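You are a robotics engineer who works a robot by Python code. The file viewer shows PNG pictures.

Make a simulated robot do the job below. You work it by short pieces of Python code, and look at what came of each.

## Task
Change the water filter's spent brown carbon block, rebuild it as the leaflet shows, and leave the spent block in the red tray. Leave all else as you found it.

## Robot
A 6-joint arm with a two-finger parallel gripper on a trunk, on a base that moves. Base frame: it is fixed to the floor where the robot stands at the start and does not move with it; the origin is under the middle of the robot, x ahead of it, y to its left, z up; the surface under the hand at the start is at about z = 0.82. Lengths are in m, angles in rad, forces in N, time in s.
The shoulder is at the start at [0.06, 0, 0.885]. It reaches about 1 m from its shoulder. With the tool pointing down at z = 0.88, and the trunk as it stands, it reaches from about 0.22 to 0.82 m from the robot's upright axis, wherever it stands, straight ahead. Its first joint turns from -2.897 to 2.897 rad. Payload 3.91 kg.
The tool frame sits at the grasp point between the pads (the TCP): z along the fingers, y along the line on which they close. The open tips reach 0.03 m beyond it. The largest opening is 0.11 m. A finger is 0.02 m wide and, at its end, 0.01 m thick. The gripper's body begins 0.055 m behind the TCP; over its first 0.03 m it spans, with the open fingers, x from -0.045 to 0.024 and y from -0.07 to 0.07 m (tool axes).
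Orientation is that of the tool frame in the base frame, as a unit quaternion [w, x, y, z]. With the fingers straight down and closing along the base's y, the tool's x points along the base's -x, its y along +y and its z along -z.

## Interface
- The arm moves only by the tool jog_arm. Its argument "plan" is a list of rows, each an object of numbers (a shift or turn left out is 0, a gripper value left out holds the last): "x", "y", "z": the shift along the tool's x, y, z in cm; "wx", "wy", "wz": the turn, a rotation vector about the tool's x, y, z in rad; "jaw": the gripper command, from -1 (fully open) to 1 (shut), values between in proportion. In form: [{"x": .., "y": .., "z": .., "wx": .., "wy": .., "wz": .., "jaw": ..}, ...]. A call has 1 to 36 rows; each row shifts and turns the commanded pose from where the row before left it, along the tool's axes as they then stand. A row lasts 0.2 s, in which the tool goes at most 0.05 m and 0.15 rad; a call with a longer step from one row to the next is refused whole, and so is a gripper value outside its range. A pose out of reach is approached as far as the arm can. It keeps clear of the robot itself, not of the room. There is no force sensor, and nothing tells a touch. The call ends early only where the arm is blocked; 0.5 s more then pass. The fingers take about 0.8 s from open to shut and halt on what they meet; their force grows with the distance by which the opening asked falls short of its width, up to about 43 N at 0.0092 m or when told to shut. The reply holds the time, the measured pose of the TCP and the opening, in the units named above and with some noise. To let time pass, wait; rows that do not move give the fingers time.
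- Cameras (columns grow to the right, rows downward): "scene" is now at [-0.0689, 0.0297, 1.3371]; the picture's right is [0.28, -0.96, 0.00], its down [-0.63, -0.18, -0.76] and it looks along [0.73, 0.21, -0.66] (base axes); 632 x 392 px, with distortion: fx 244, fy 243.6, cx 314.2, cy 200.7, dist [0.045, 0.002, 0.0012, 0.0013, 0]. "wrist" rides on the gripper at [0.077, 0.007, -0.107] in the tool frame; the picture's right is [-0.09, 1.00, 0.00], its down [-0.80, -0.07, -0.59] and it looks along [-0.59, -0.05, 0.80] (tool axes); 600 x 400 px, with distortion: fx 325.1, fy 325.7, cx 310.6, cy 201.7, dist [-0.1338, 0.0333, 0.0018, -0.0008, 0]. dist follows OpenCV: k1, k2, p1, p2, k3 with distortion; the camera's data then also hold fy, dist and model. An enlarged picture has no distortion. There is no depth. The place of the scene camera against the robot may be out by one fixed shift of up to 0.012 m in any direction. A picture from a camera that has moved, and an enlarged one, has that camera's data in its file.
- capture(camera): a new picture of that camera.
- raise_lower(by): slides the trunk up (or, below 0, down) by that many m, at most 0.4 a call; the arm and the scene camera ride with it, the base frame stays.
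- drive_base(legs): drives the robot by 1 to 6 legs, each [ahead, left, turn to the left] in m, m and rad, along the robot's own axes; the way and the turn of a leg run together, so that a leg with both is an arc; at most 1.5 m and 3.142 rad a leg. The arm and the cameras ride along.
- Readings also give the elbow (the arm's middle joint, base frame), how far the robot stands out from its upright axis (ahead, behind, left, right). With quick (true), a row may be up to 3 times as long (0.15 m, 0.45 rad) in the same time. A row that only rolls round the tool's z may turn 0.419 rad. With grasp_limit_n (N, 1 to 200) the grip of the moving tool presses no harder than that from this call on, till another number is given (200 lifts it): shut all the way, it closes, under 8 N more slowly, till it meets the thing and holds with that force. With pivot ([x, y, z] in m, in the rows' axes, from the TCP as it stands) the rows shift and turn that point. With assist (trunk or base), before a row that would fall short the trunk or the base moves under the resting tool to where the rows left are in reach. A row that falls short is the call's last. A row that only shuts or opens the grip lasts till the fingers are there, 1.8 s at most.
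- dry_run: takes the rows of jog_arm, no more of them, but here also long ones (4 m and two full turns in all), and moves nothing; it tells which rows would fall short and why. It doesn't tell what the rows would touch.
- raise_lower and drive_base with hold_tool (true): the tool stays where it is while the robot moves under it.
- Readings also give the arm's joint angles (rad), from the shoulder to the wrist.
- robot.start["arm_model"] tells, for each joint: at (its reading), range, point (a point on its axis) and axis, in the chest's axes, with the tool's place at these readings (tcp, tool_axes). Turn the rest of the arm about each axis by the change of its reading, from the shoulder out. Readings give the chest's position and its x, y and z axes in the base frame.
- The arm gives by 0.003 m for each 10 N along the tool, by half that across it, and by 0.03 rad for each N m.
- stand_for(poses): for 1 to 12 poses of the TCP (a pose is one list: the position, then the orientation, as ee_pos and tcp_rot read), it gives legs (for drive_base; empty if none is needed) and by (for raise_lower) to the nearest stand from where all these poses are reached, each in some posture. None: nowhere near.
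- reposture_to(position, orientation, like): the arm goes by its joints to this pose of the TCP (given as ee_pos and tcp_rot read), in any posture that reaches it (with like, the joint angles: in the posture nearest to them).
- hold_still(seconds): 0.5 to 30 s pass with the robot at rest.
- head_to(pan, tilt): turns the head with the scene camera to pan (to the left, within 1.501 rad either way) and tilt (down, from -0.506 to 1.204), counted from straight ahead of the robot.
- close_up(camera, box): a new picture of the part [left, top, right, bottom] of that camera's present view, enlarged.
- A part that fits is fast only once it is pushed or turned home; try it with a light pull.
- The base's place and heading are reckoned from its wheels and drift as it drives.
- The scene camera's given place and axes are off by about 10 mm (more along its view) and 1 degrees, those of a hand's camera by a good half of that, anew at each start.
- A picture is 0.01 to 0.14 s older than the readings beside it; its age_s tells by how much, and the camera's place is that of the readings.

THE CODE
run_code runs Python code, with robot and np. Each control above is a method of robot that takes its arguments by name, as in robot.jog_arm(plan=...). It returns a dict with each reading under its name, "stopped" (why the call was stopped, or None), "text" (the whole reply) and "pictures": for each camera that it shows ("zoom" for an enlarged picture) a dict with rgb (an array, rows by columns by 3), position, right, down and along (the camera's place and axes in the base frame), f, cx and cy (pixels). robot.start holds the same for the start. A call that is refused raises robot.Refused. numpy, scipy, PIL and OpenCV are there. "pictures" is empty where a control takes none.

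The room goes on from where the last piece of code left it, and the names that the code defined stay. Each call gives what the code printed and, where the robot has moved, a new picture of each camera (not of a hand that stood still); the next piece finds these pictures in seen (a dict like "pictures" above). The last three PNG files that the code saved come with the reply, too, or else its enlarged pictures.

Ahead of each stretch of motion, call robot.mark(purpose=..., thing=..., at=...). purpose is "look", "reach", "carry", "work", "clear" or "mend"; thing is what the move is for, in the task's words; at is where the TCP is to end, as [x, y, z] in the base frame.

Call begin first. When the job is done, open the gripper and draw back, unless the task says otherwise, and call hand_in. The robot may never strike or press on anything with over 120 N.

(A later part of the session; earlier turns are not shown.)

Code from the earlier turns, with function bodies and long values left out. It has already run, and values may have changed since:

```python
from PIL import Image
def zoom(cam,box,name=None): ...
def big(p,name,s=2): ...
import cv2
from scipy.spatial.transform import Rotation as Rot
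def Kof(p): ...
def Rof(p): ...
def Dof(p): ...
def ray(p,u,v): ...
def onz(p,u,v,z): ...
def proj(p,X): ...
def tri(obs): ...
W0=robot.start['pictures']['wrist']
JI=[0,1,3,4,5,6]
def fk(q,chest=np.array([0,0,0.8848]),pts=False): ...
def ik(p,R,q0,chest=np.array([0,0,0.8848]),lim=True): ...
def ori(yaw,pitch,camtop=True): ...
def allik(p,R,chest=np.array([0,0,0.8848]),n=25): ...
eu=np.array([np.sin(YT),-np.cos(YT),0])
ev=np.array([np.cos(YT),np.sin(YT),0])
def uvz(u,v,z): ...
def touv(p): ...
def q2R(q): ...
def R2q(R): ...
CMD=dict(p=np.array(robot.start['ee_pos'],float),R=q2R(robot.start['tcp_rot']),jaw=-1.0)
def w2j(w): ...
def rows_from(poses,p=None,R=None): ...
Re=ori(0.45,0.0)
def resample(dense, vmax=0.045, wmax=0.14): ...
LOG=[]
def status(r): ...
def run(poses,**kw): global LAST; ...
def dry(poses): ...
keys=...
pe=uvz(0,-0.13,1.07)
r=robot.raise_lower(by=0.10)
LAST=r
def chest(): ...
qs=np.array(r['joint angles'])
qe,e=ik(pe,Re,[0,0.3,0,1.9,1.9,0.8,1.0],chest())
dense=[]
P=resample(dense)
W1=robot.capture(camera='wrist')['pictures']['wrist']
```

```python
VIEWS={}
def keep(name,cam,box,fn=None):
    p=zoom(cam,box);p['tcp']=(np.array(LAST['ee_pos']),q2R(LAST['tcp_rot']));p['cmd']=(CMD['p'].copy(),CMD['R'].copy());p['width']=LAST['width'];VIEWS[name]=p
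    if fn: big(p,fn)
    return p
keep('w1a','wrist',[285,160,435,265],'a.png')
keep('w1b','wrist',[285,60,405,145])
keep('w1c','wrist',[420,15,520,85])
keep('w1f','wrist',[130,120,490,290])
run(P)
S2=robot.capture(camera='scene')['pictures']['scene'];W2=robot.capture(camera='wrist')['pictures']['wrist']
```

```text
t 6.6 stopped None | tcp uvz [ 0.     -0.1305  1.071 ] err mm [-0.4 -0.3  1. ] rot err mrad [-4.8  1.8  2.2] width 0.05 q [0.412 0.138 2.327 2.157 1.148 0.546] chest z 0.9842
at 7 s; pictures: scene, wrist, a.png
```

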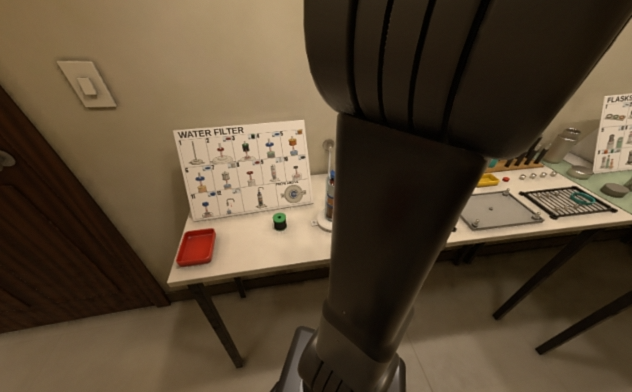

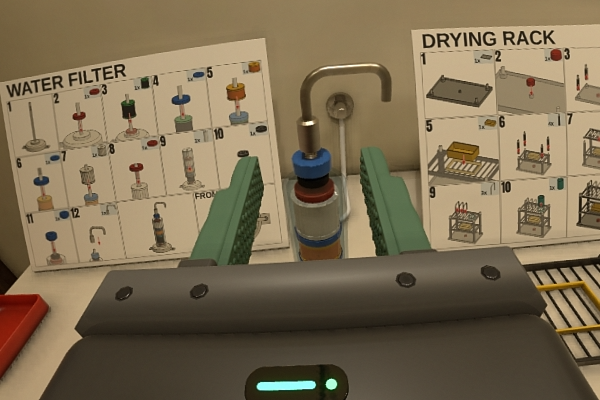

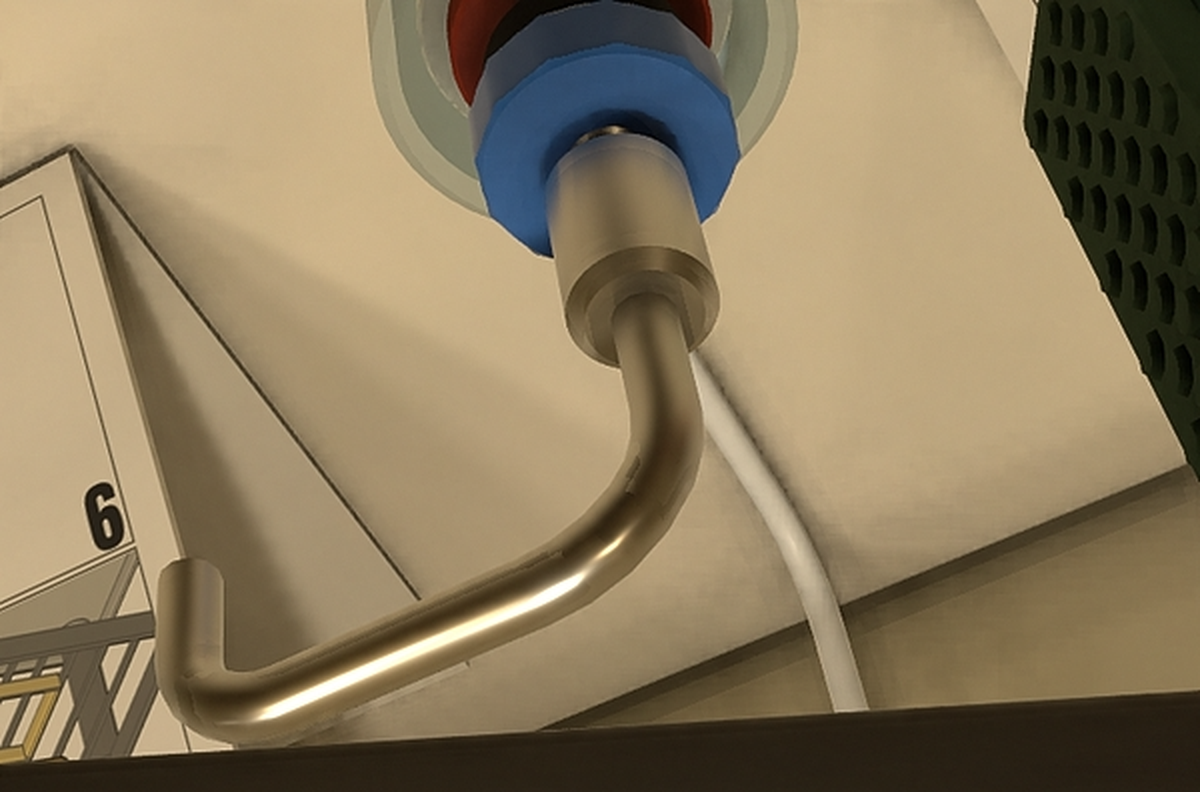

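```python
keep('w2a','wrist',[260,55,410,155],'a.png')
keep('w2b','wrist',[255,115,375,195],'b.png')
keep('w2c','wrist',[255,170,390,260],'c.png')
keep('w2f','wrist',[170,120,450,290]);
```

```text
at 7 s; pictures: a.png, b.png, c.png
```

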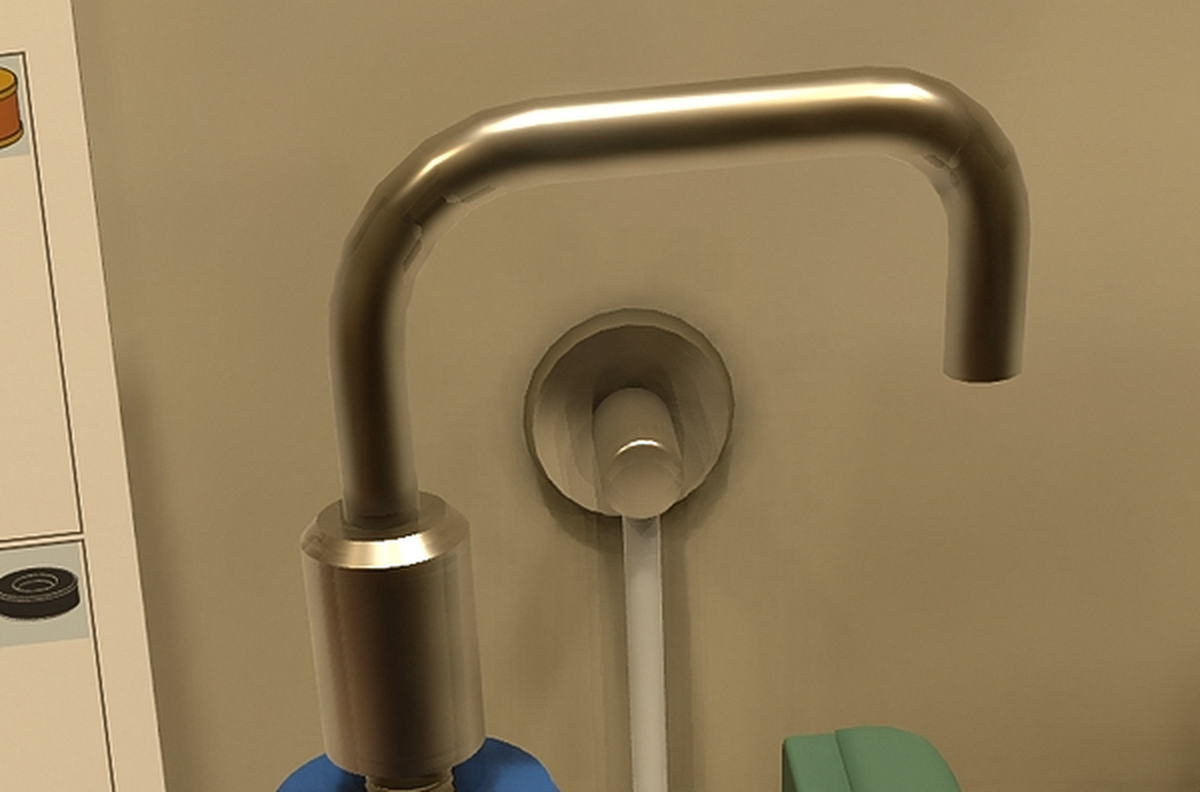

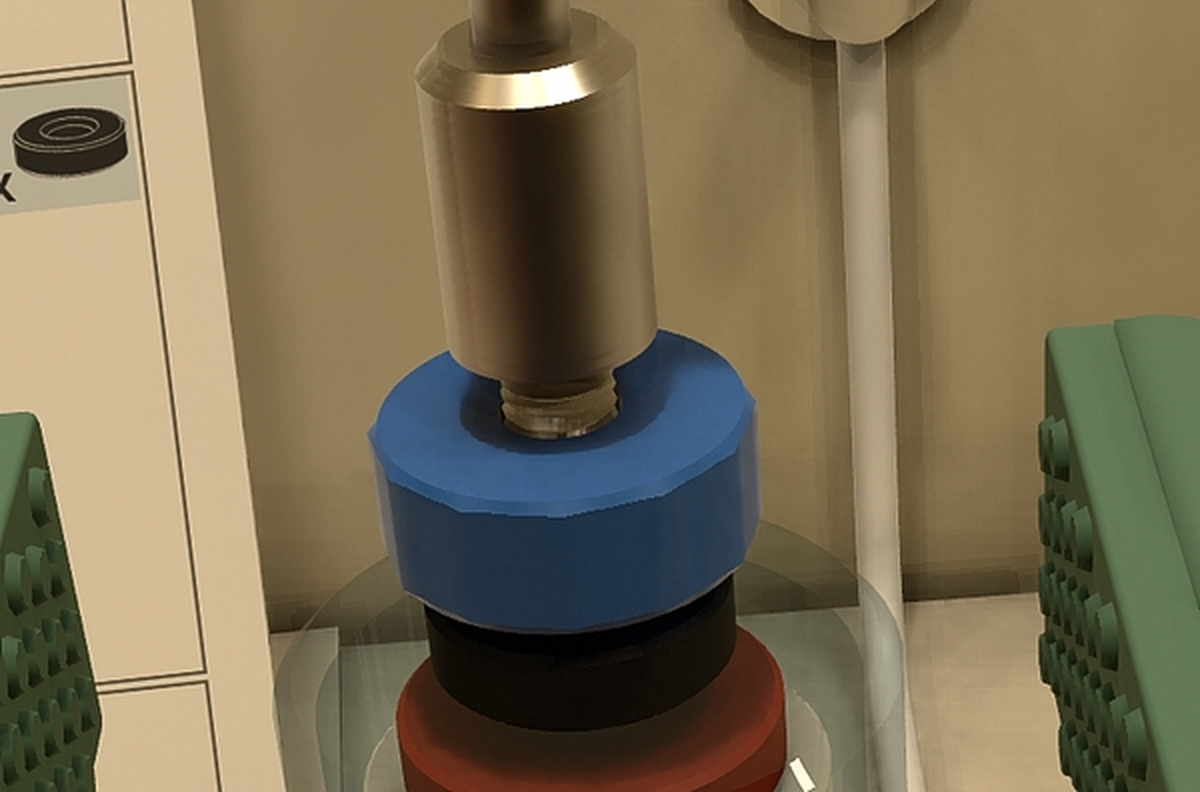

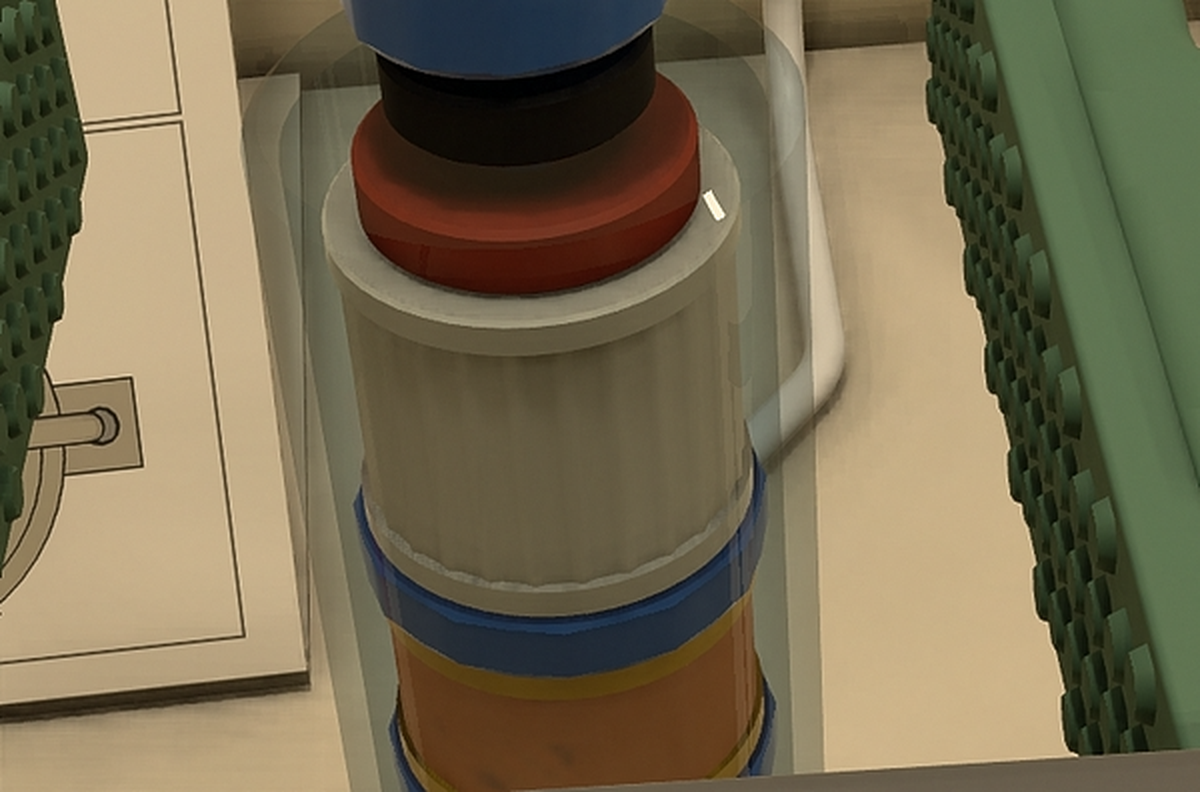

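```python
keep('w2l','wrist',[15,195,135,275],'a.png')
keep('w2m','wrist',[10,90,130,170],'b.png')
big(VIEWS['w2f'],'c.png')
```

```text
at 7 s; pictures: a.png, b.png, c.png
```

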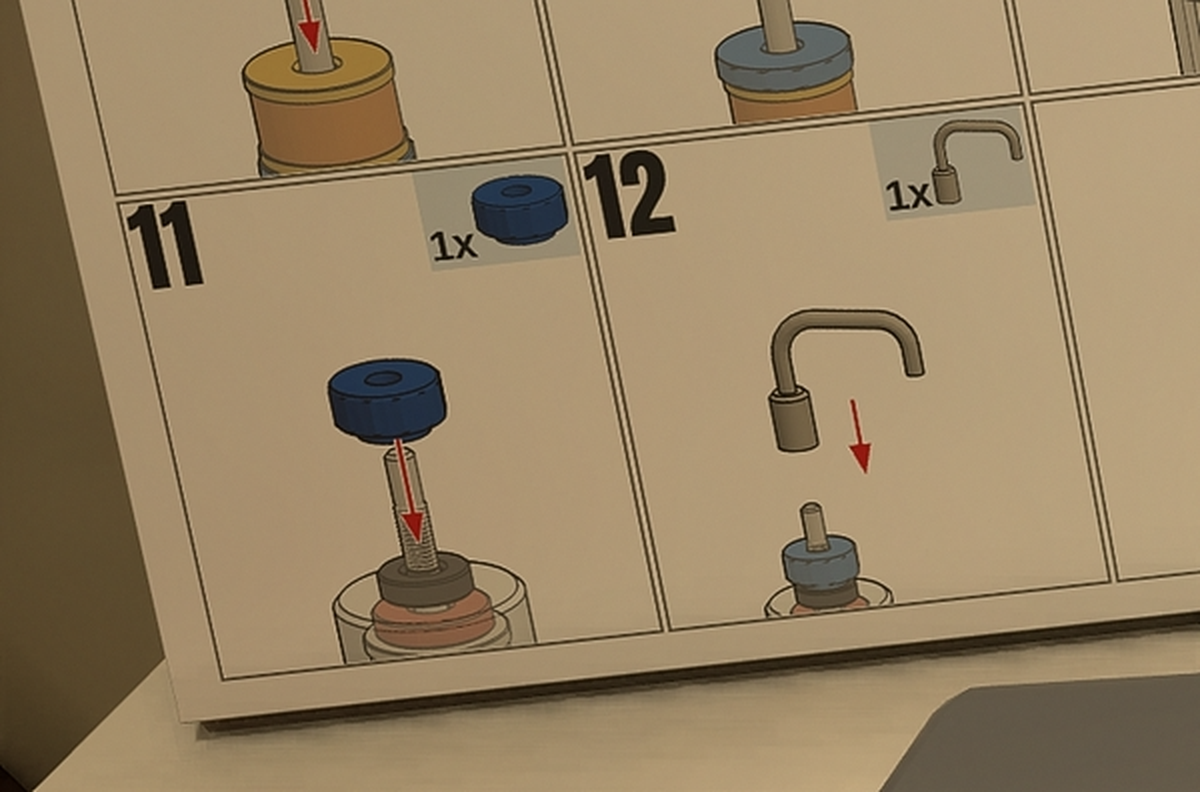

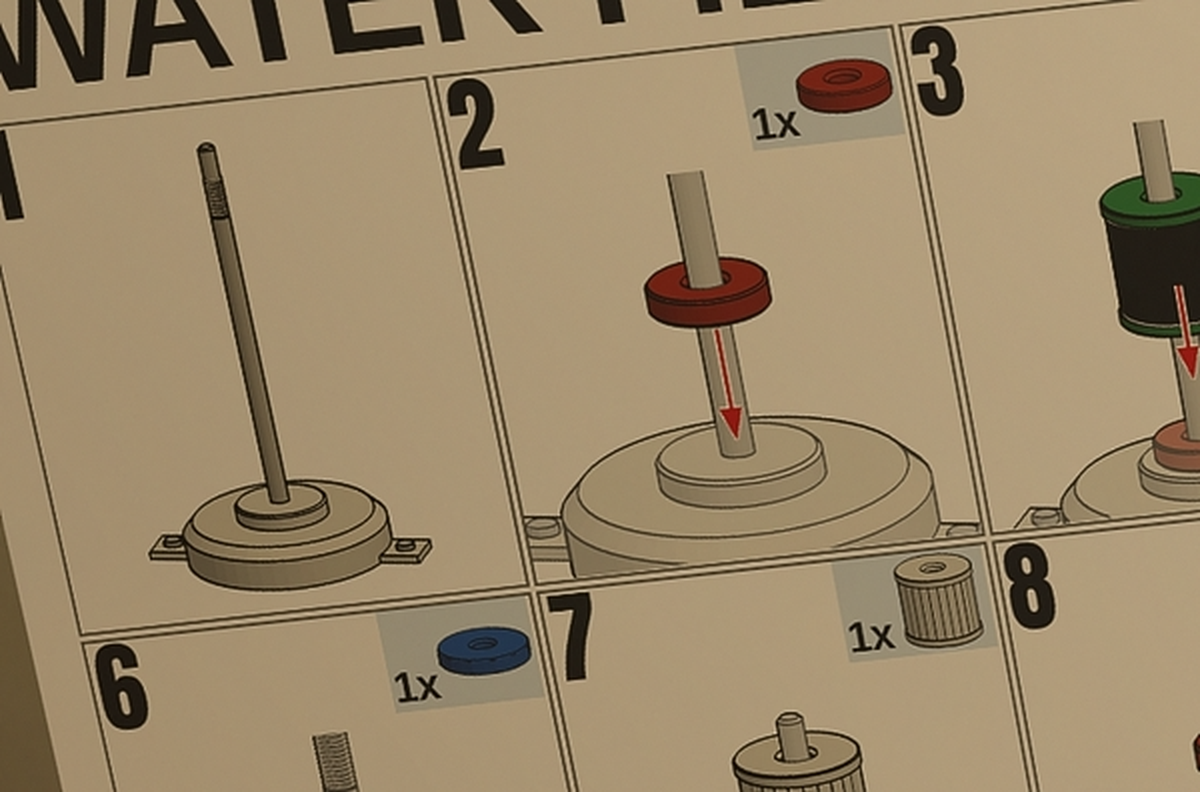

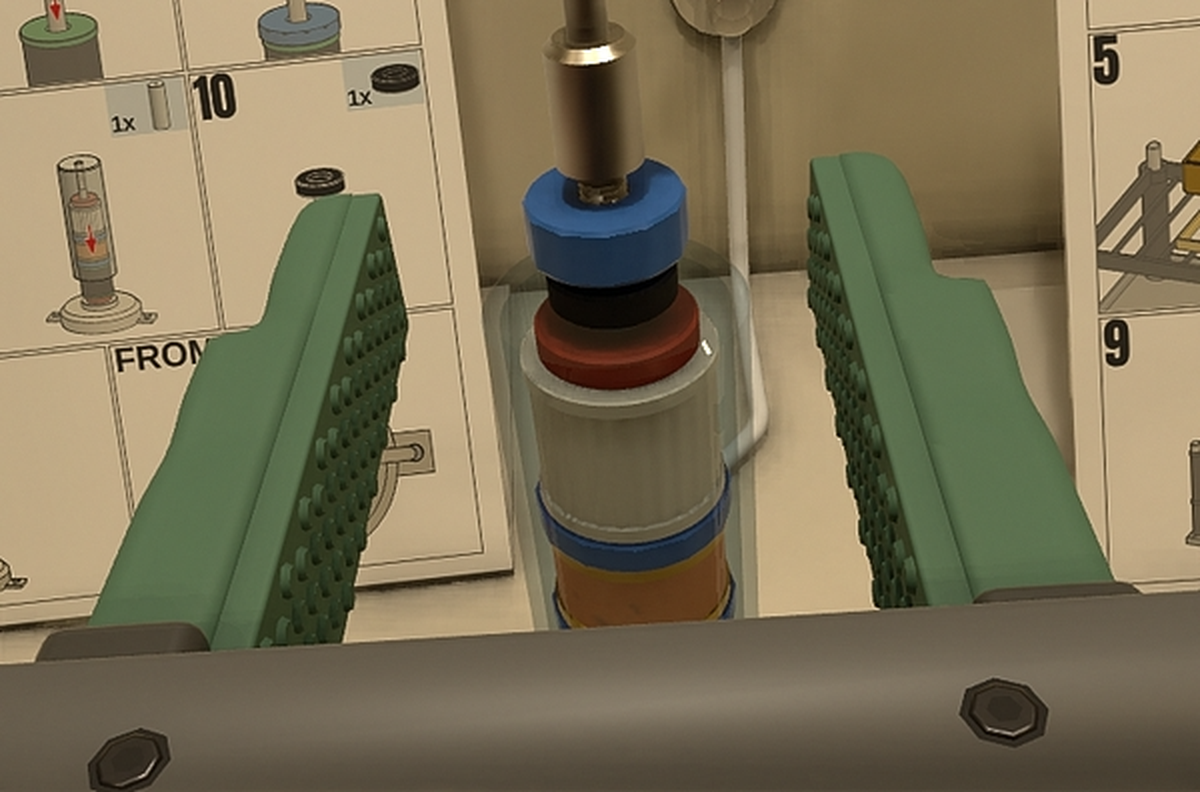

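```python
A=[]
for i in range(8):
    r=robot.capture(camera='wrist')
    p=r['pictures']['wrist']
    print({k:v for k,v in r.items() if k not in('pictures','text')},p['position'],p['along'])
for k,p in VIEWS.items(): print(k,p['position'],p['along'],p['right'],p['f'],p['cx'],p['cy'],p['rgb'].shape,p.get('fy'))
for p,r in [(W0,robot.start),(W2,LAST)]:
    R=q2R(r['tcp_rot']);print(R.T@(p['position']-np.array(r['ee_pos'])),R.T@Rof(p))
print(LAST['text'])
```

```text
{'stopped': None, 'taken': ''} [0.3061 0.0087 1.1478] [ 0.701   0.3947 -0.594 ]
{'stopped': None, 'taken': ''} [0.3061 0.0087 1.1478] [ 0.701   0.3947 -0.594 ]
{'stopped': None, 'taken': ''} [0.3061 0.0087 1.1478] [ 0.701   0.3947 -0.594 ]
{'stopped': None, 'taken': ''} [0.3061 0.0087 1.1478] [ 0.701   0.3947 -0.594 ]
{'stopped': None, 'taken': ''} [0.3061 0.0087 1.1478] [ 0.701   0.3947 -0.594 ]
{'stopped': None, 'taken': ''} [0.3061 0.0087 1.1478] [ 0.701   0.3947 -0.594 ]
{'stopped': None, 'taken': ''} [0.3061 0.0087 1.1478] [ 0.701   0.3947 -0.594 ]
{'stopped': None, 'taken': ''} [0.3061 0.0087 1.1478] [ 0.701   0.3947 -0.594 ]
w1a [0.353  0.0863 1.2749] [ 0.5927 -0.0549 -0.8036] [ 0.0884  0.9961 -0.0029] 1198.4 112.1 157.4 (396, 600, 3) None
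w1b [0.353  0.0863 1.2749] [ 0.5927 -0.0549 -0.8036] [ 0.0884  0.9961 -0.0029] 1424.2 142.2 645.2 (396, 600, 3) None
w1c [0.353  0.0863 1.2749] [ 0.5927 -0.0549 -0.8036] [ 0.0884  0.9961 -0.0029] 1488.8 -492.0 949.0 (396, 600, 3) None
w1f [0.353  0.0863 1.2749] [ 0.5927 -0.0549 -0.8036] [ 0.0884  0.9961 -0.0029] 514.6 300.5 192.7 (396, 600, 3) None
w2a [0.3061 0.0087 1.1478] [ 0.701   0.3947 -0.594 ] [ 0.4325 -0.8975 -0.0859] 1211.4 203.8 570.2 (396, 600, 3) None
w2b [0.3061 0.0087 1.1478] [ 0.701   0.3947 -0.594 ] [ 0.4325 -0.8975 -0.0859] 1581.5 277.8 428.2 (396, 600, 3) None
w2c [0.3061 0.0087 1.1478] [ 0.701   0.3947 -0.594 ] [ 0.4325 -0.8975 -0.0859] 1415.2 246.8 139.3 (396, 600, 3) None
w2f [0.3061 0.0087 1.1478] [ 0.701   0.3947 -0.594 ] [ 0.4325 -0.8975 -0.0859] 672.8 300.8 191.1 (396, 600, 3) None
w2l [0.3061 0.0087 1.1478] [ 0.701   0.3947 -0.594 ] [ 0.4325 -0.8975 -0.0859] 1326.7 1344.6 49.1 (396, 600, 3) None
w2m [0.3061 0.0087 1.1478] [ 0.701   0.3947 -0.594 ] [ 0.4325 -0.8975 -0.0859] 1294.7 1350.3 516.4 (396, 600, 3) None
[ 0.0771  0.0056 -0.1083] [[-0.0882 -0.8016 -0.5913]
 [ 0.9961 -0.0707 -0.0527]
 [ 0.0005 -0.5936  0.8047]]
[ 0.0764  0.0062 -0.1081] [[-0.0894 -0.8018 -0.5908]
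 [ 0.996  -0.0735 -0.0508]
 [-0.0028 -0.593   0.8052]]
time: 6.6
ee_pos: [0.4005, 0.0612, 1.071]
tcp_rot: [-0.157, 0.69, 0.16, 0.688]
width: 0.05
joint angles: [0.412, 0.138, 0.0, 2.327, 2.157, 1.148, 0.546]
elbow: [0.0695, -0.0035, 1.4169]
joints allow a turn about the tool's z of: [2.443, -3.491]
trunk travel left (down, up): [-0.4, 0.14]
robot x, y, heading: [0.0022, 0.0032, 0.003]
stands out: [0.442, 0.28, 0.28, 0.28]
chest position: [-0.0003, 0.0003, 0.9842]
chest axes: [[1.0, 0.0, 0.0001], [0.0, 1.0, 0.0], [-0.0001, 0.0, 1.0]]
head pan, tilt: [0.283, 0.714]
at 7 s; pictures: none, as the robot has not moved
```

```python
def b2(u,v): return ((u+0.5)/2-0.5,(v+0.5)/2-0.5)
V=VIEWS
for n,obs in dict(outlet=[('w2a',983,372),('w1a',190,575)],sleevetop=[('w2a',381,515),('w1a',645,320)],nuttop=[('w2b',562,412),('w1a',607,148)]).items():
    X,e=tri([(V[k],*b2(u,v)) for k,u,v in obs]);print(n,X,touv(X),e)
# further stills from this stand for feature matching
keep('w2L1','wrist',[0,40,290,275]);keep('w2R1','wrist',[400,15,600,250])
for n,p in dict(W0=W0,W1=W1,W2=W2).items():
    Image.fromarray(p['rgb']).resize((1800,1200),Image.LANCZOS).save(n+'.png')
```

```text
outlet [0.5477 0.0663 1.0607] [0.0595 0.0042 1.0607] [np.float64(0.0025799821241232574), np.float64(0.002579982124123238)]
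sleevetop [0.5208 0.1217 1.0509] [-0.0021  0.0042  1.0509] [np.float64(0.0028503907889940133), np.float64(0.0028503907889940784)]
nuttop [0.5187 0.1209 1.0181] [-0.0023  0.0018  1.0181] [np.float64(0.0020986481824374777), np.float64(0.0020986481824373598)]
at 7 s; pictures: W0.png, W1.png, W2.png
```

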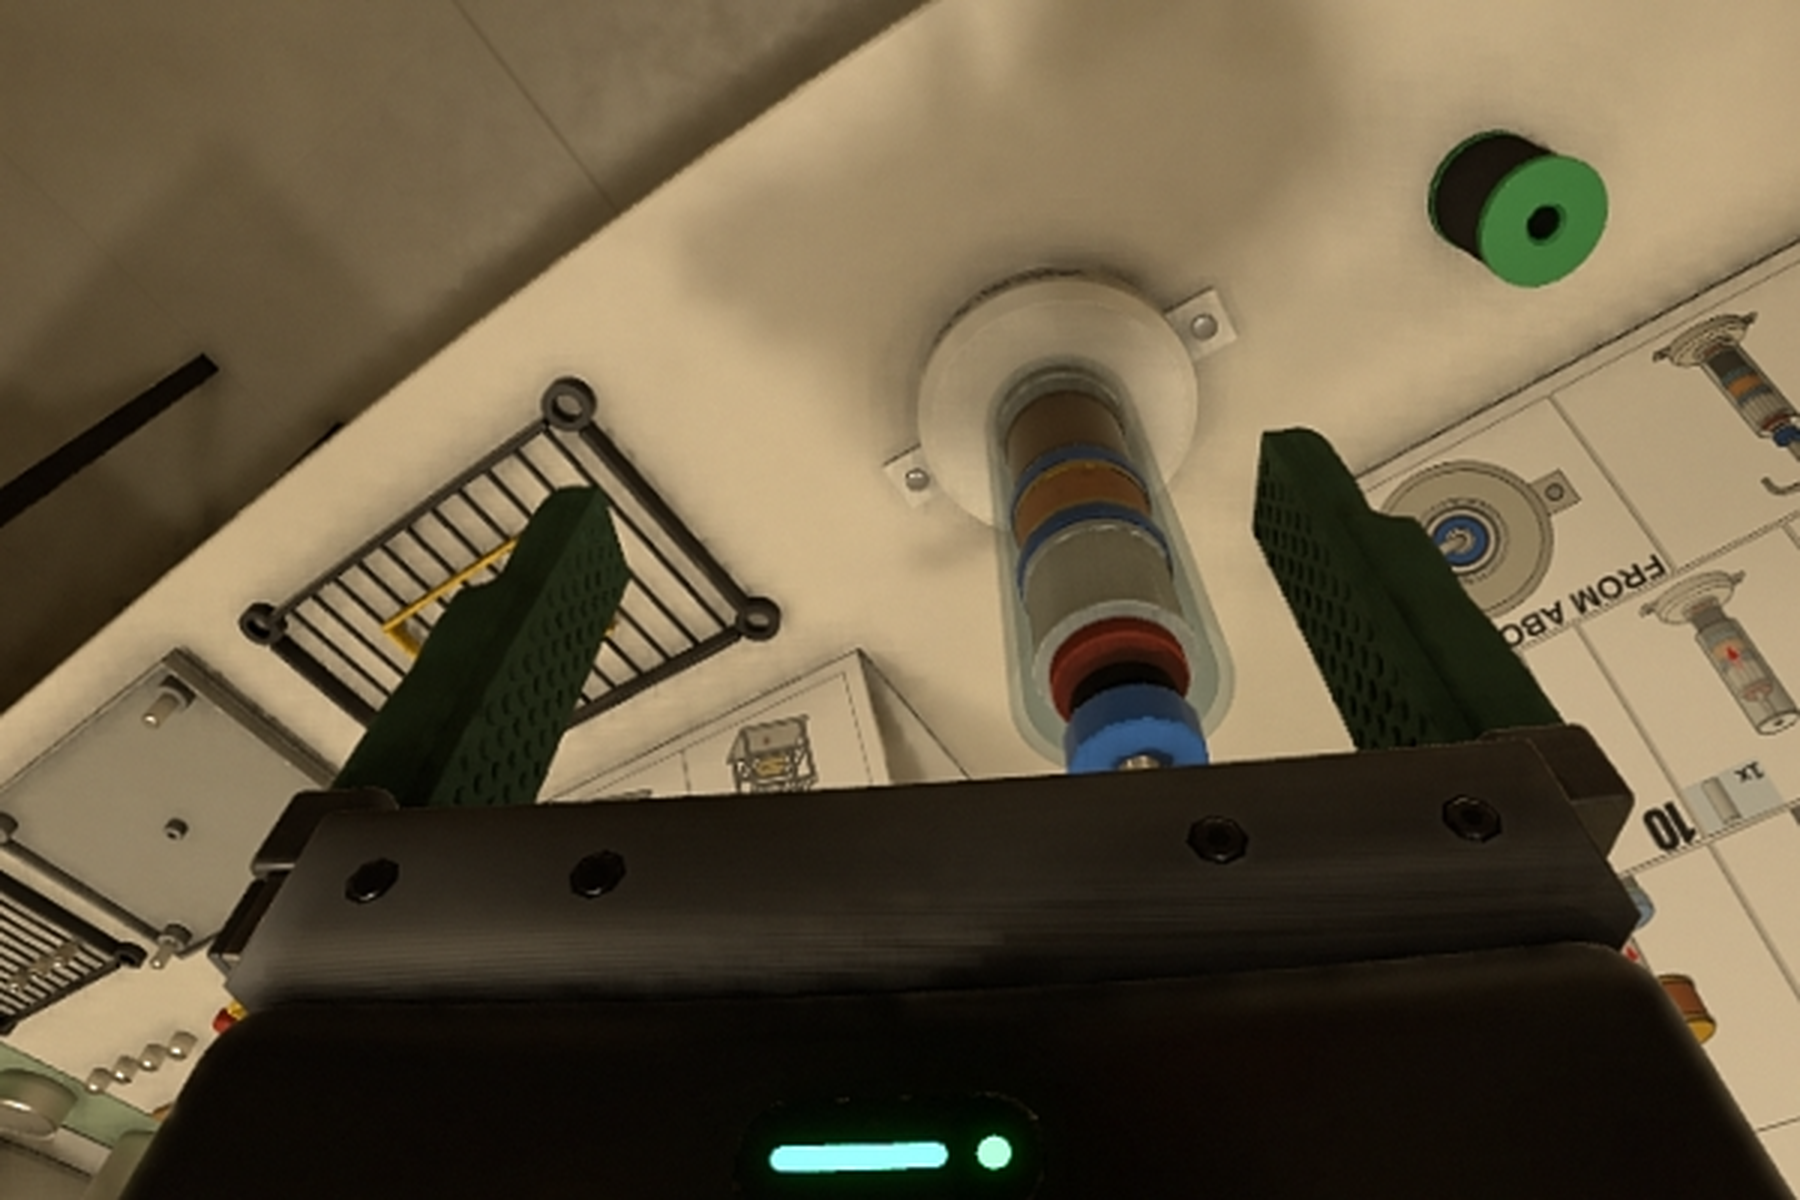

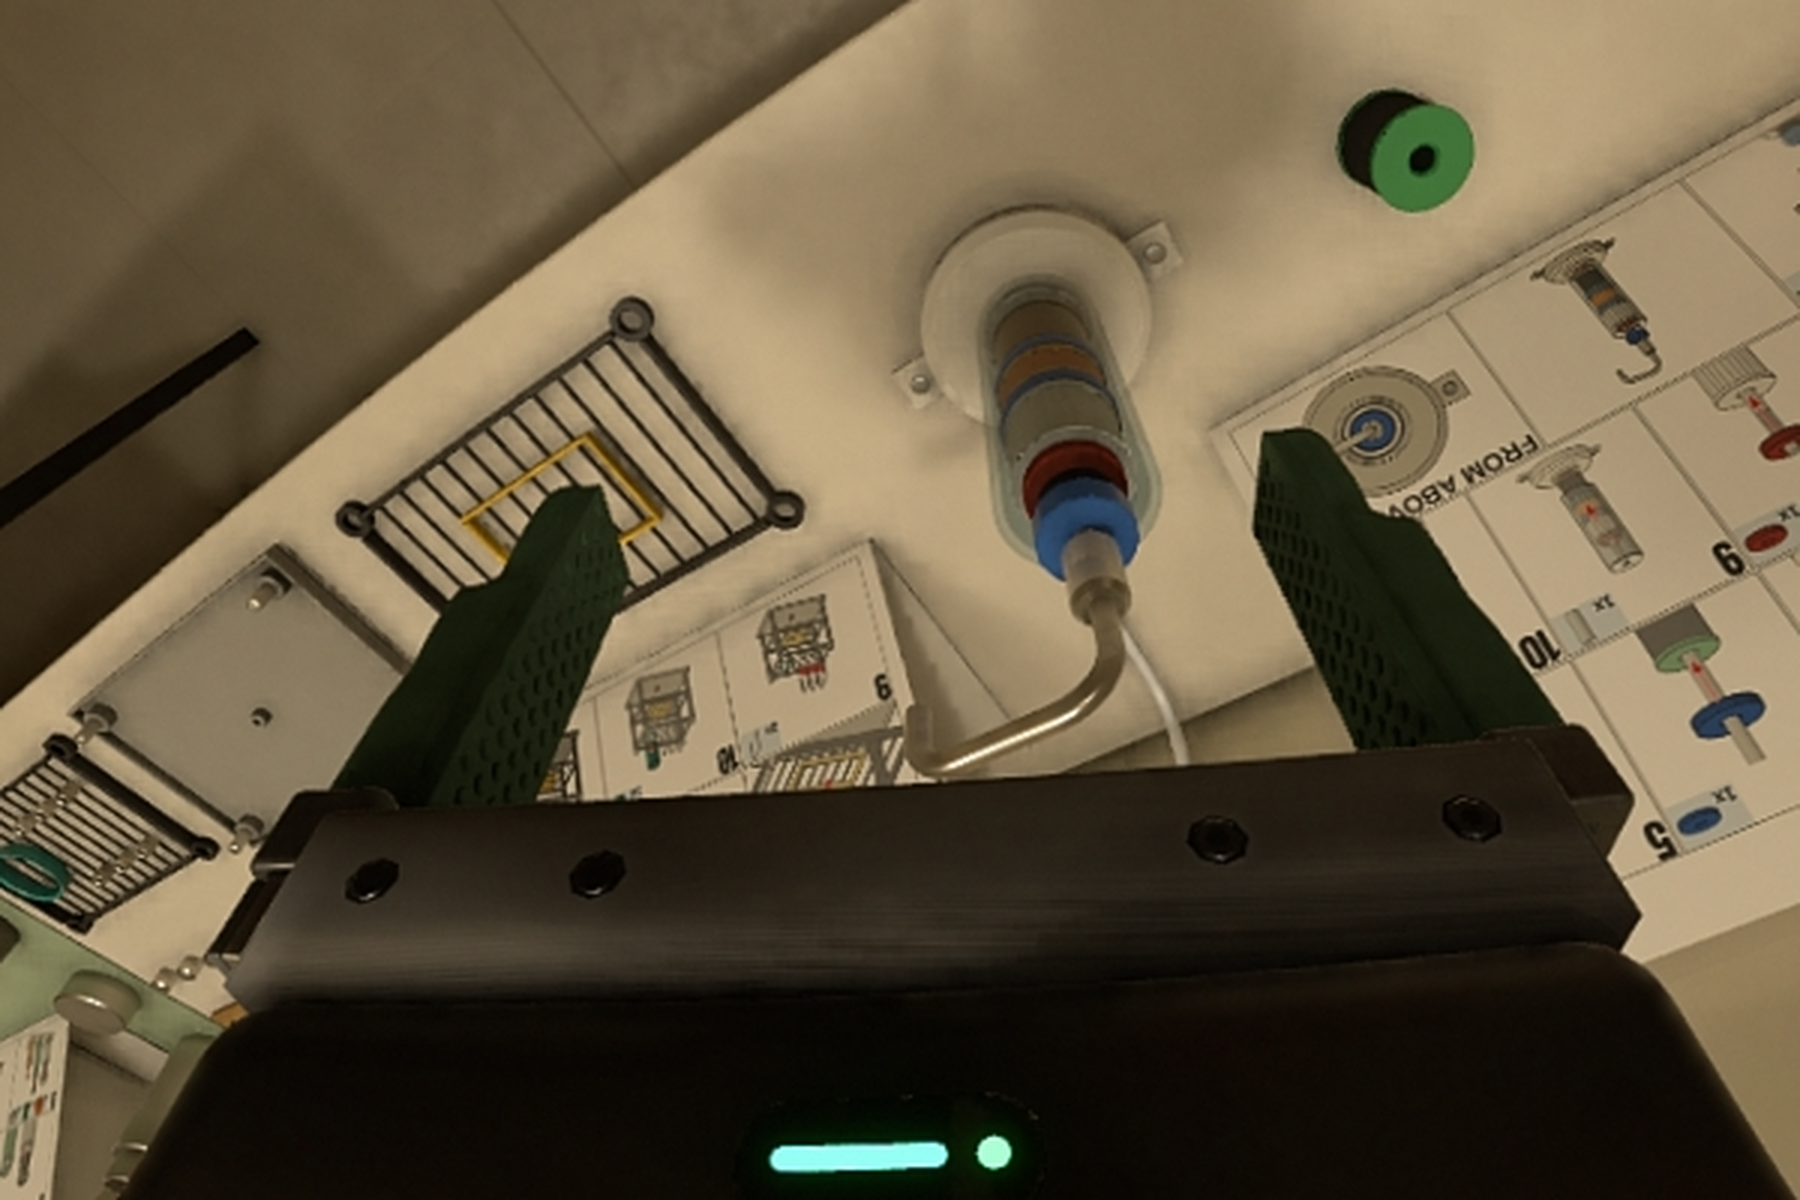

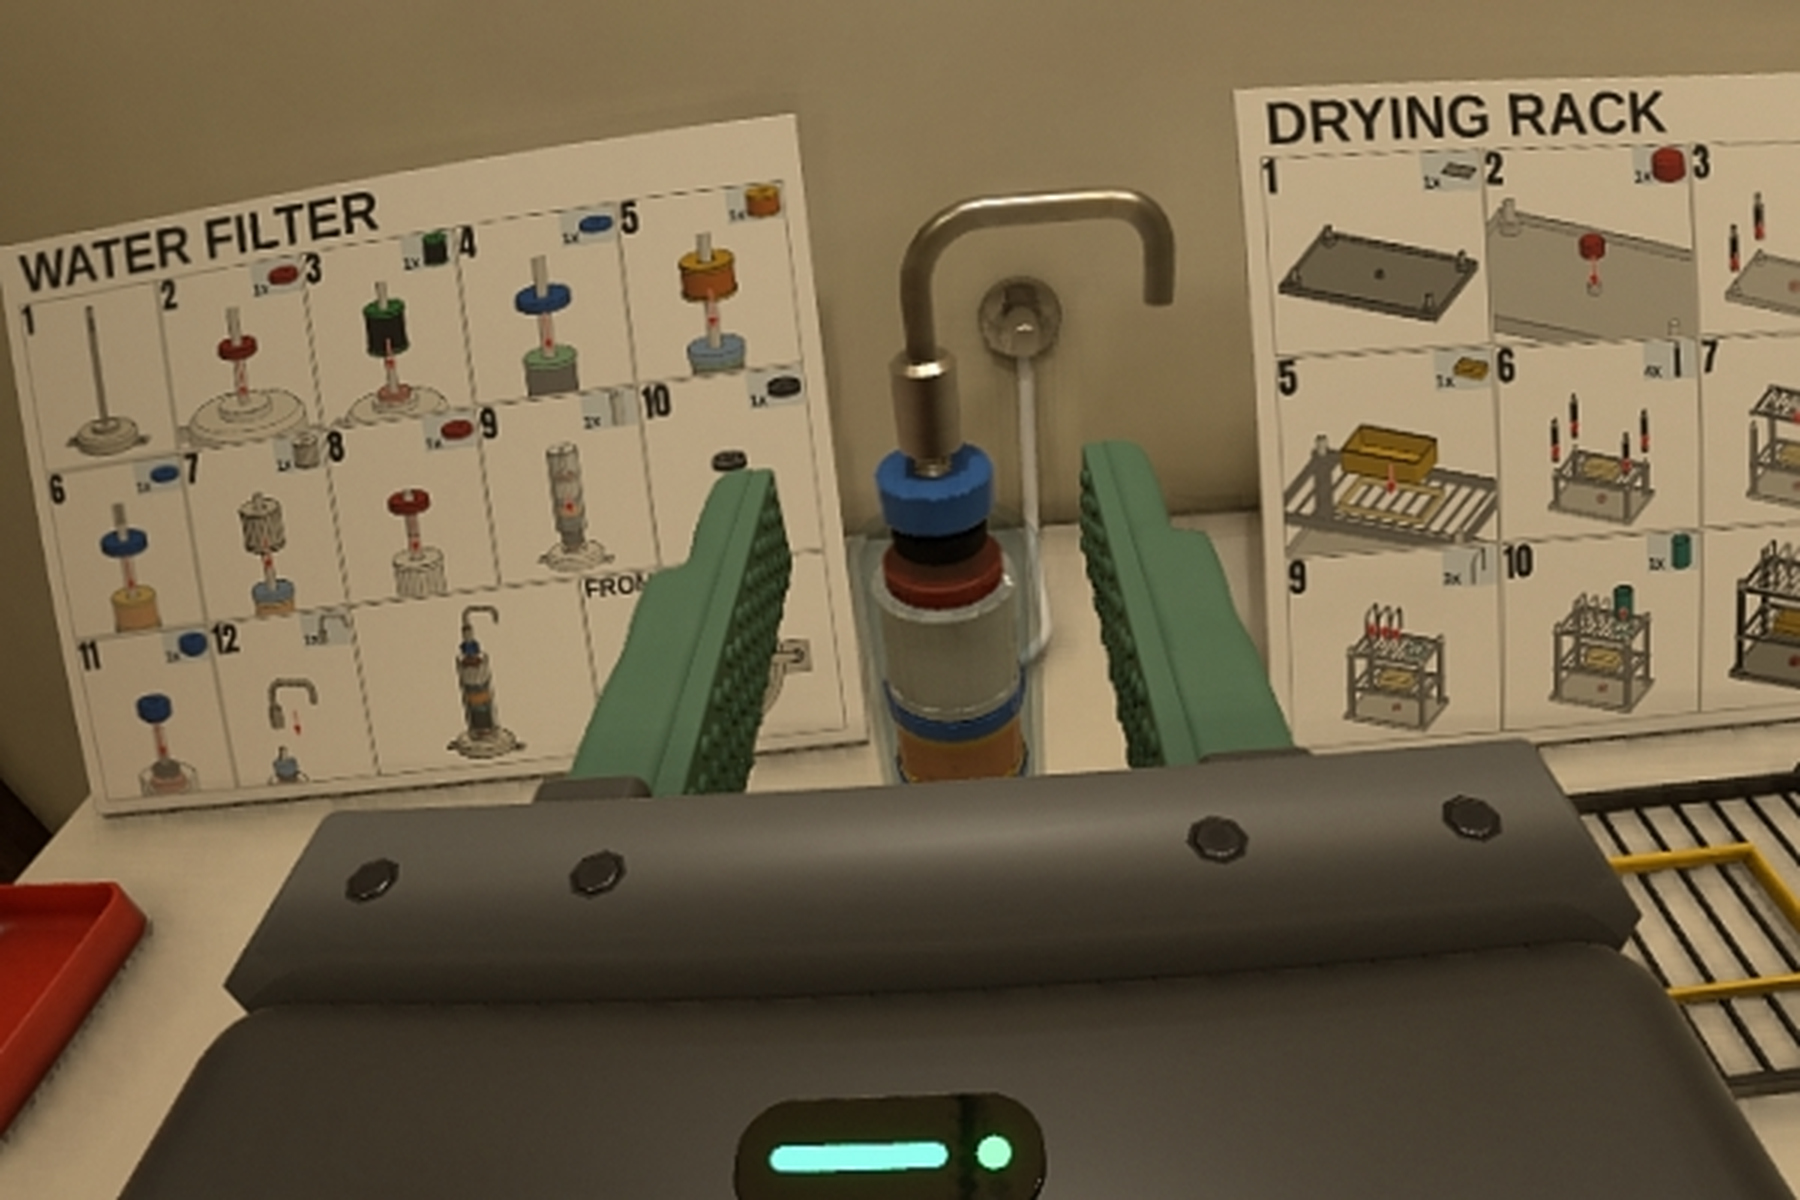

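```python
def b3(u,v): return ((u+0.5)/3-0.5,(v+0.5)/3-0.5)
man={'5':[(W1,1660,840),(W2,629,217)],'9':[(W1,1728,558),(W2,488,424)],'10':[(W1,1541,652),(W2,656,402)],'b4':[(W1,1699,821),(W2,595,224)],'r8':[(W1,1766,539),(W2,456,429)],'c':[(W1,1211,428),(W2,867,738)],
'd9':[(W1,882,687),(W2,1297,577)],'d10':[(W1,728,760),(W2,1518,562)],'dc':[(W1,872,540),(W0,860,650)]}
PTS={}
for n,o in man.items():
    X,e=tri([(p,*b3(u,v)) for p,u,v in o]);PTS[n]=X;print(n,touv(X),np.round(e,4))
def plane(Ps):
    Ps=np.array(Ps);c=Ps.mean(0);u,s,vt=np.linalg.svd(Ps-c);n=vt[2];n=n*np.sign(n[2]);return c,n
c1,n1=plane([PTS[k] for k in ['5','9','10','b4','r8','c']]);print(touv(c1),n1@eu,n1@ev,n1[2])
def rect(p,c,n,ur,wr,res=0.0005):
    a=eu-n*(eu@n);a/=np.linalg.norm(a);b=np.cross(n,a)
    us=np.arange(*ur,res);ws=np.arange(*wr,res)[::-1]
    G=c+us[None,:,None]*a+ws[:,None,None]*b
    uv=proj(p,G.reshape(-1,3)).reshape(len(ws),len(us),2).astype(np.float32)
    im=cv2.remap(p['rgb'],uv[...,0],uv[...,1],cv2.INTER_CUBIC)
    return im,uv,G
ims=[rect(p,c1,n1,(-0.15,0.1),(-0.18,0.15))[0] for p in [W0,W1,VIEWS['w2L1']]]
ims2=[rect(p,PTS['d9'],n1,(-0.03,0.22),(-0.1,0.1))[0] for p in [W0,W1,VIEWS['w2R1']]]
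Image.fromarray(np.vstack([np.hstack(ims),np.hstack(ims2)])).save('a.png')
```

```text
5 [-0.145   0.2291  1.0432] [0.0016 0.0016]
9 [-0.2215  0.1775  0.9675] [0.0014 0.0014]
10 [-0.1398  0.1876  0.9656] [0.0019 0.0019]
b4 [-0.1614  0.2276  1.0423] [0.0018 0.0018]
r8 [-0.2378  0.1763  0.9672] [0.0014 0.0014]
c [-0.0527  0.1     0.8219] [0.0006 0.0006]
d9 [0.1496 0.1109 0.8925] [0.0026 0.0026]
d10 [0.2564 0.1159 0.8886] [0.002 0.002]
dc [0.1433 0.0786 0.8028] [0.0003 0.0003]
[-0.1597  0.183   0.968 ] 0.06438482325819679 -0.8499650941985462 0.5228899819063921
at 7 s; pictures: a.png
```

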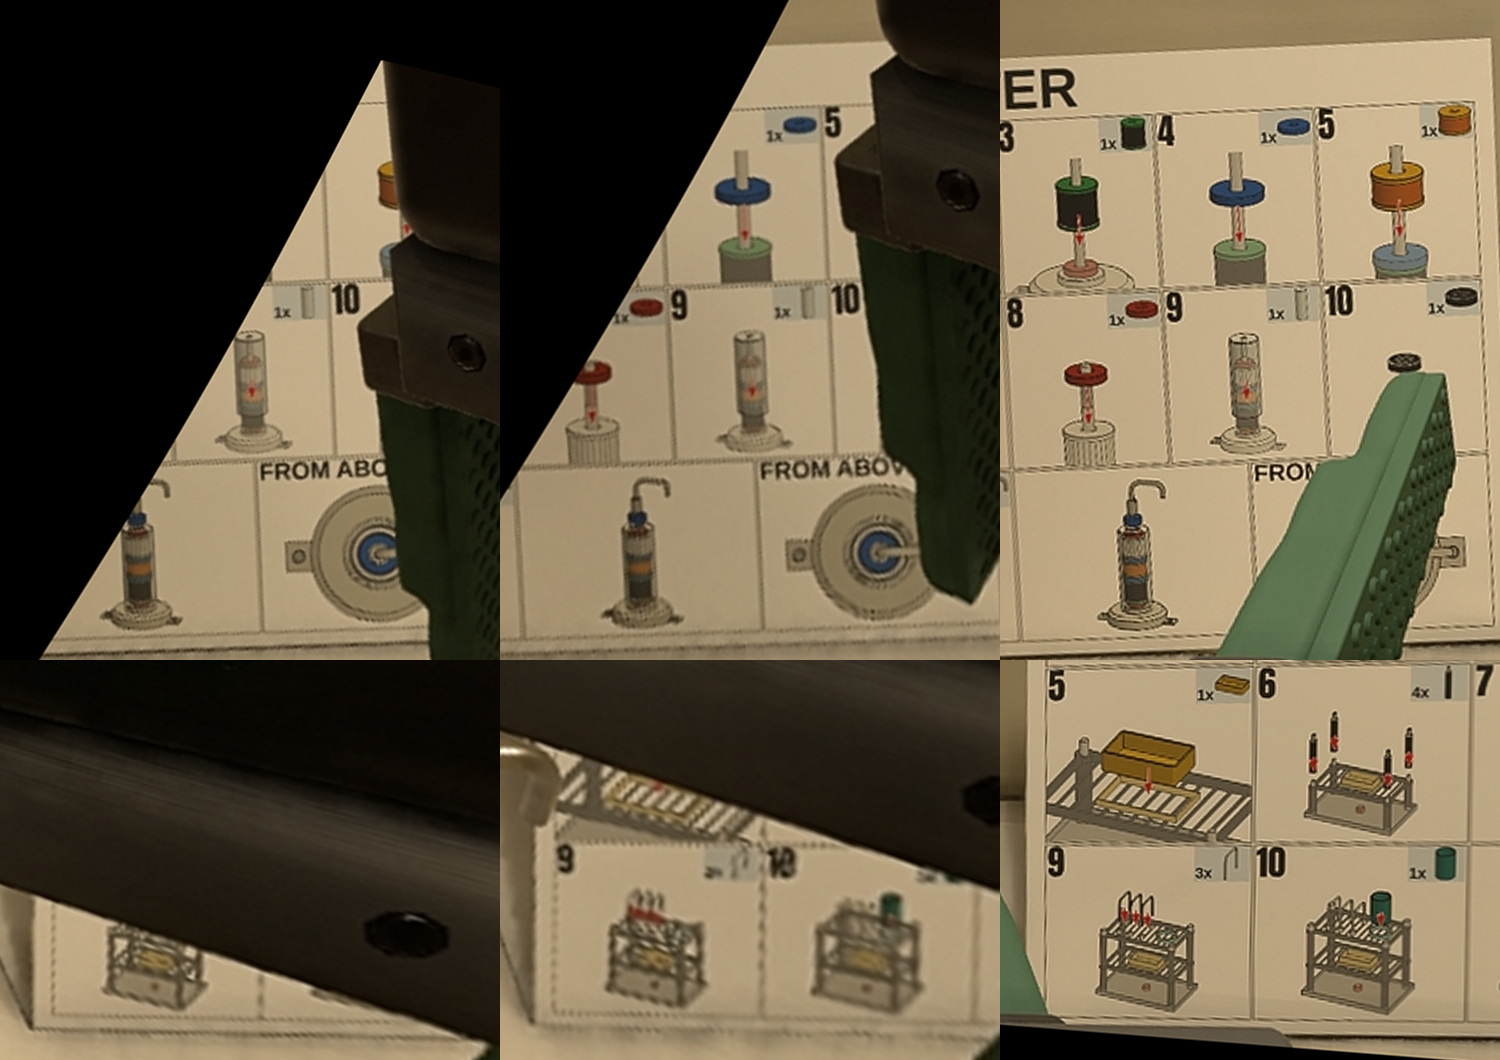

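```python
def gray(im): return cv2.GaussianBlur(cv2.cvtColor(im,cv2.COLOR_RGB2GRAY).astype(np.float32),(0,0),1.6)
def subpeak(m):
    _,mx,_,(x,y)=cv2.minMaxLoc(m)
    if not(0<x<m.shape[1]-1 and 0<y<m.shape[0]-1): return None
    dx=0.5*(m[y,x-1]-m[y,x+1])/(m[y,x-1]-2*m[y,x]+m[y,x+1]);dy=0.5*(m[y-1,x]-m[y+1,x])/(m[y-1,x]-2*m[y,x]+m[y+1,x])
    return x+dx,y+dy,mx
def samp(uv,x,y): return np.array([cv2.getRectSubPix(np.ascontiguousarray(uv[...,k]),(1,1),(float(x),float(y)))[0,0] for k in (0,1)])
OBS=[] # (pointname, station, pic, u, v, sigma_px)
def match(tag,ref,others,c,n,ur,wr,centres,h=24,s=22):
    (sr,pr)=ref;im,uv,G=rect(pr,c,n,ur,wr);g=gray(im)
    oo=[(so,po)+rect(po,c,n,ur,wr)[:2] for so,po in others]
    for i,(x,y) in enumerate(centres):
        T=g[y-h:y+h+1,x-h:x+h+1];got=[]
        for so,po,imo,uvo in oo:
            go=gray(imo);x0=max(0,x-h-s);y0=max(0,y-h-s);Sx=go[y0:y+h+s+1,x0:x+h+s+1]
            pk=subpeak(cv2.matchTemplate(Sx,T,cv2.TM_CCOEFF_NORMED))
            if pk and pk[2]>0.85: got.append((so,po,samp(uvo,x0+h+pk[0],y0+h+pk[1]),pk[2]))
        if got:
            nm=f'{tag}{i}';OBS.append((nm,sr,pr,*uv[y,x],0.3*pr['f']/325))
            for so,po,q,sc in got: OBS.append((nm,so,po,*q,0.3*po['f']/325))
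        print(tag,i,[(g_[0],round(g_[3],2)) for g_ in got],end='; ')
match('L',(2,VIEWS['w2L1']),[(0,W0),(1,W1)],c1,n1,(-0.15,0.1),(-0.18,0.15),[(288,130),(238,192),(240,252),(138,312),(178,308),(292,305),(245,355),(247,395),(247,440),(86,378),(145,495),(135,530),(133,570),(135,612),(275,470),(322,298),(90,430)])
match('D',(2,VIEWS['w2R1']),[(0,W0),(1,W1)],PTS['d9'],n1,(-0.03,0.22),(-0.1,0.1),[(58,205),(140,255),(150,300),(150,328),(268,205),(360,300),(378,250)])
for nm,o in dict(lugL=[(0,W0,1204,326),(1,W1,1154,253)],lugR=[(0,W0,917,479),(1,W1,920,385)],rk1=[(0,W0,569,402),(1,W1,632,318)],rk2=[(0,W0,759,619),(1,W1,785,509)],pl=[(0,W0,176,829),(1,W1,260,716)],dc=[(0,W0,860,650),(1,W1,872,540)],gh=[(0,W0,1544,223),(1,W1,1422,158)]).items():
    for s_,p,u,v in o: OBS.append((nm,s_,p,*b3(u,v),0.5))
for nm,o in dict(outlet=[(2,'w2a',983,372),(1,'w1a',190,575)],sleevetop=[(2,'w2a',381,515),(1,'w1a',645,320)],nuttop=[(2,'w2b',562,412),(1,'w1a',607,148)]).items():
    for s_,k,u,v in o: OBS.append((nm,s_,V[k],*b2(u,v),2.5))
keep('w2fl','wrist',[225,145,285,205],'a.png');keep('w2fr','wrist',[345,138,405,198],'b.png');big(VIEWS['w1f'],'c.png')
```

```text
L 0 [(1, 0.99)]; L 1 [(1, 1.0)]; L 2 [(1, 0.99)]; L 3 []; L 4 [(1, 0.99)]; L 5 [(0, 0.98), (1, 0.97)]; L 6 [(0, 0.85), (1, 0.98)]; L 7 [(0, 0.99), (1, 0.99)]; L 8 [(0, 0.98), (1, 0.98)]; L 9 []; L 10 [(1, 0.98)]; L 11 [(1, 0.99)]; L 12 [(0, 1.0), (1, 0.99)]; L 13 [(0, 0.99), (1, 0.98)]; L 14 [(0, 0.97), (1, 0.96)]; L 15 [(0, 0.98), (1, 0.98)]; L 16 [(1, 0.98)]; D 0 [(1, 0.97)]; D 1 [(1, 0.89)]; D 2 []; D 3 [(0, 0.97), (1, 0.96)]; D 4 [(1, 0.93)]; D 5 []; D 6 [(1, 0.96)];
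at 7 s; pictures: a.png, b.png, c.png
```

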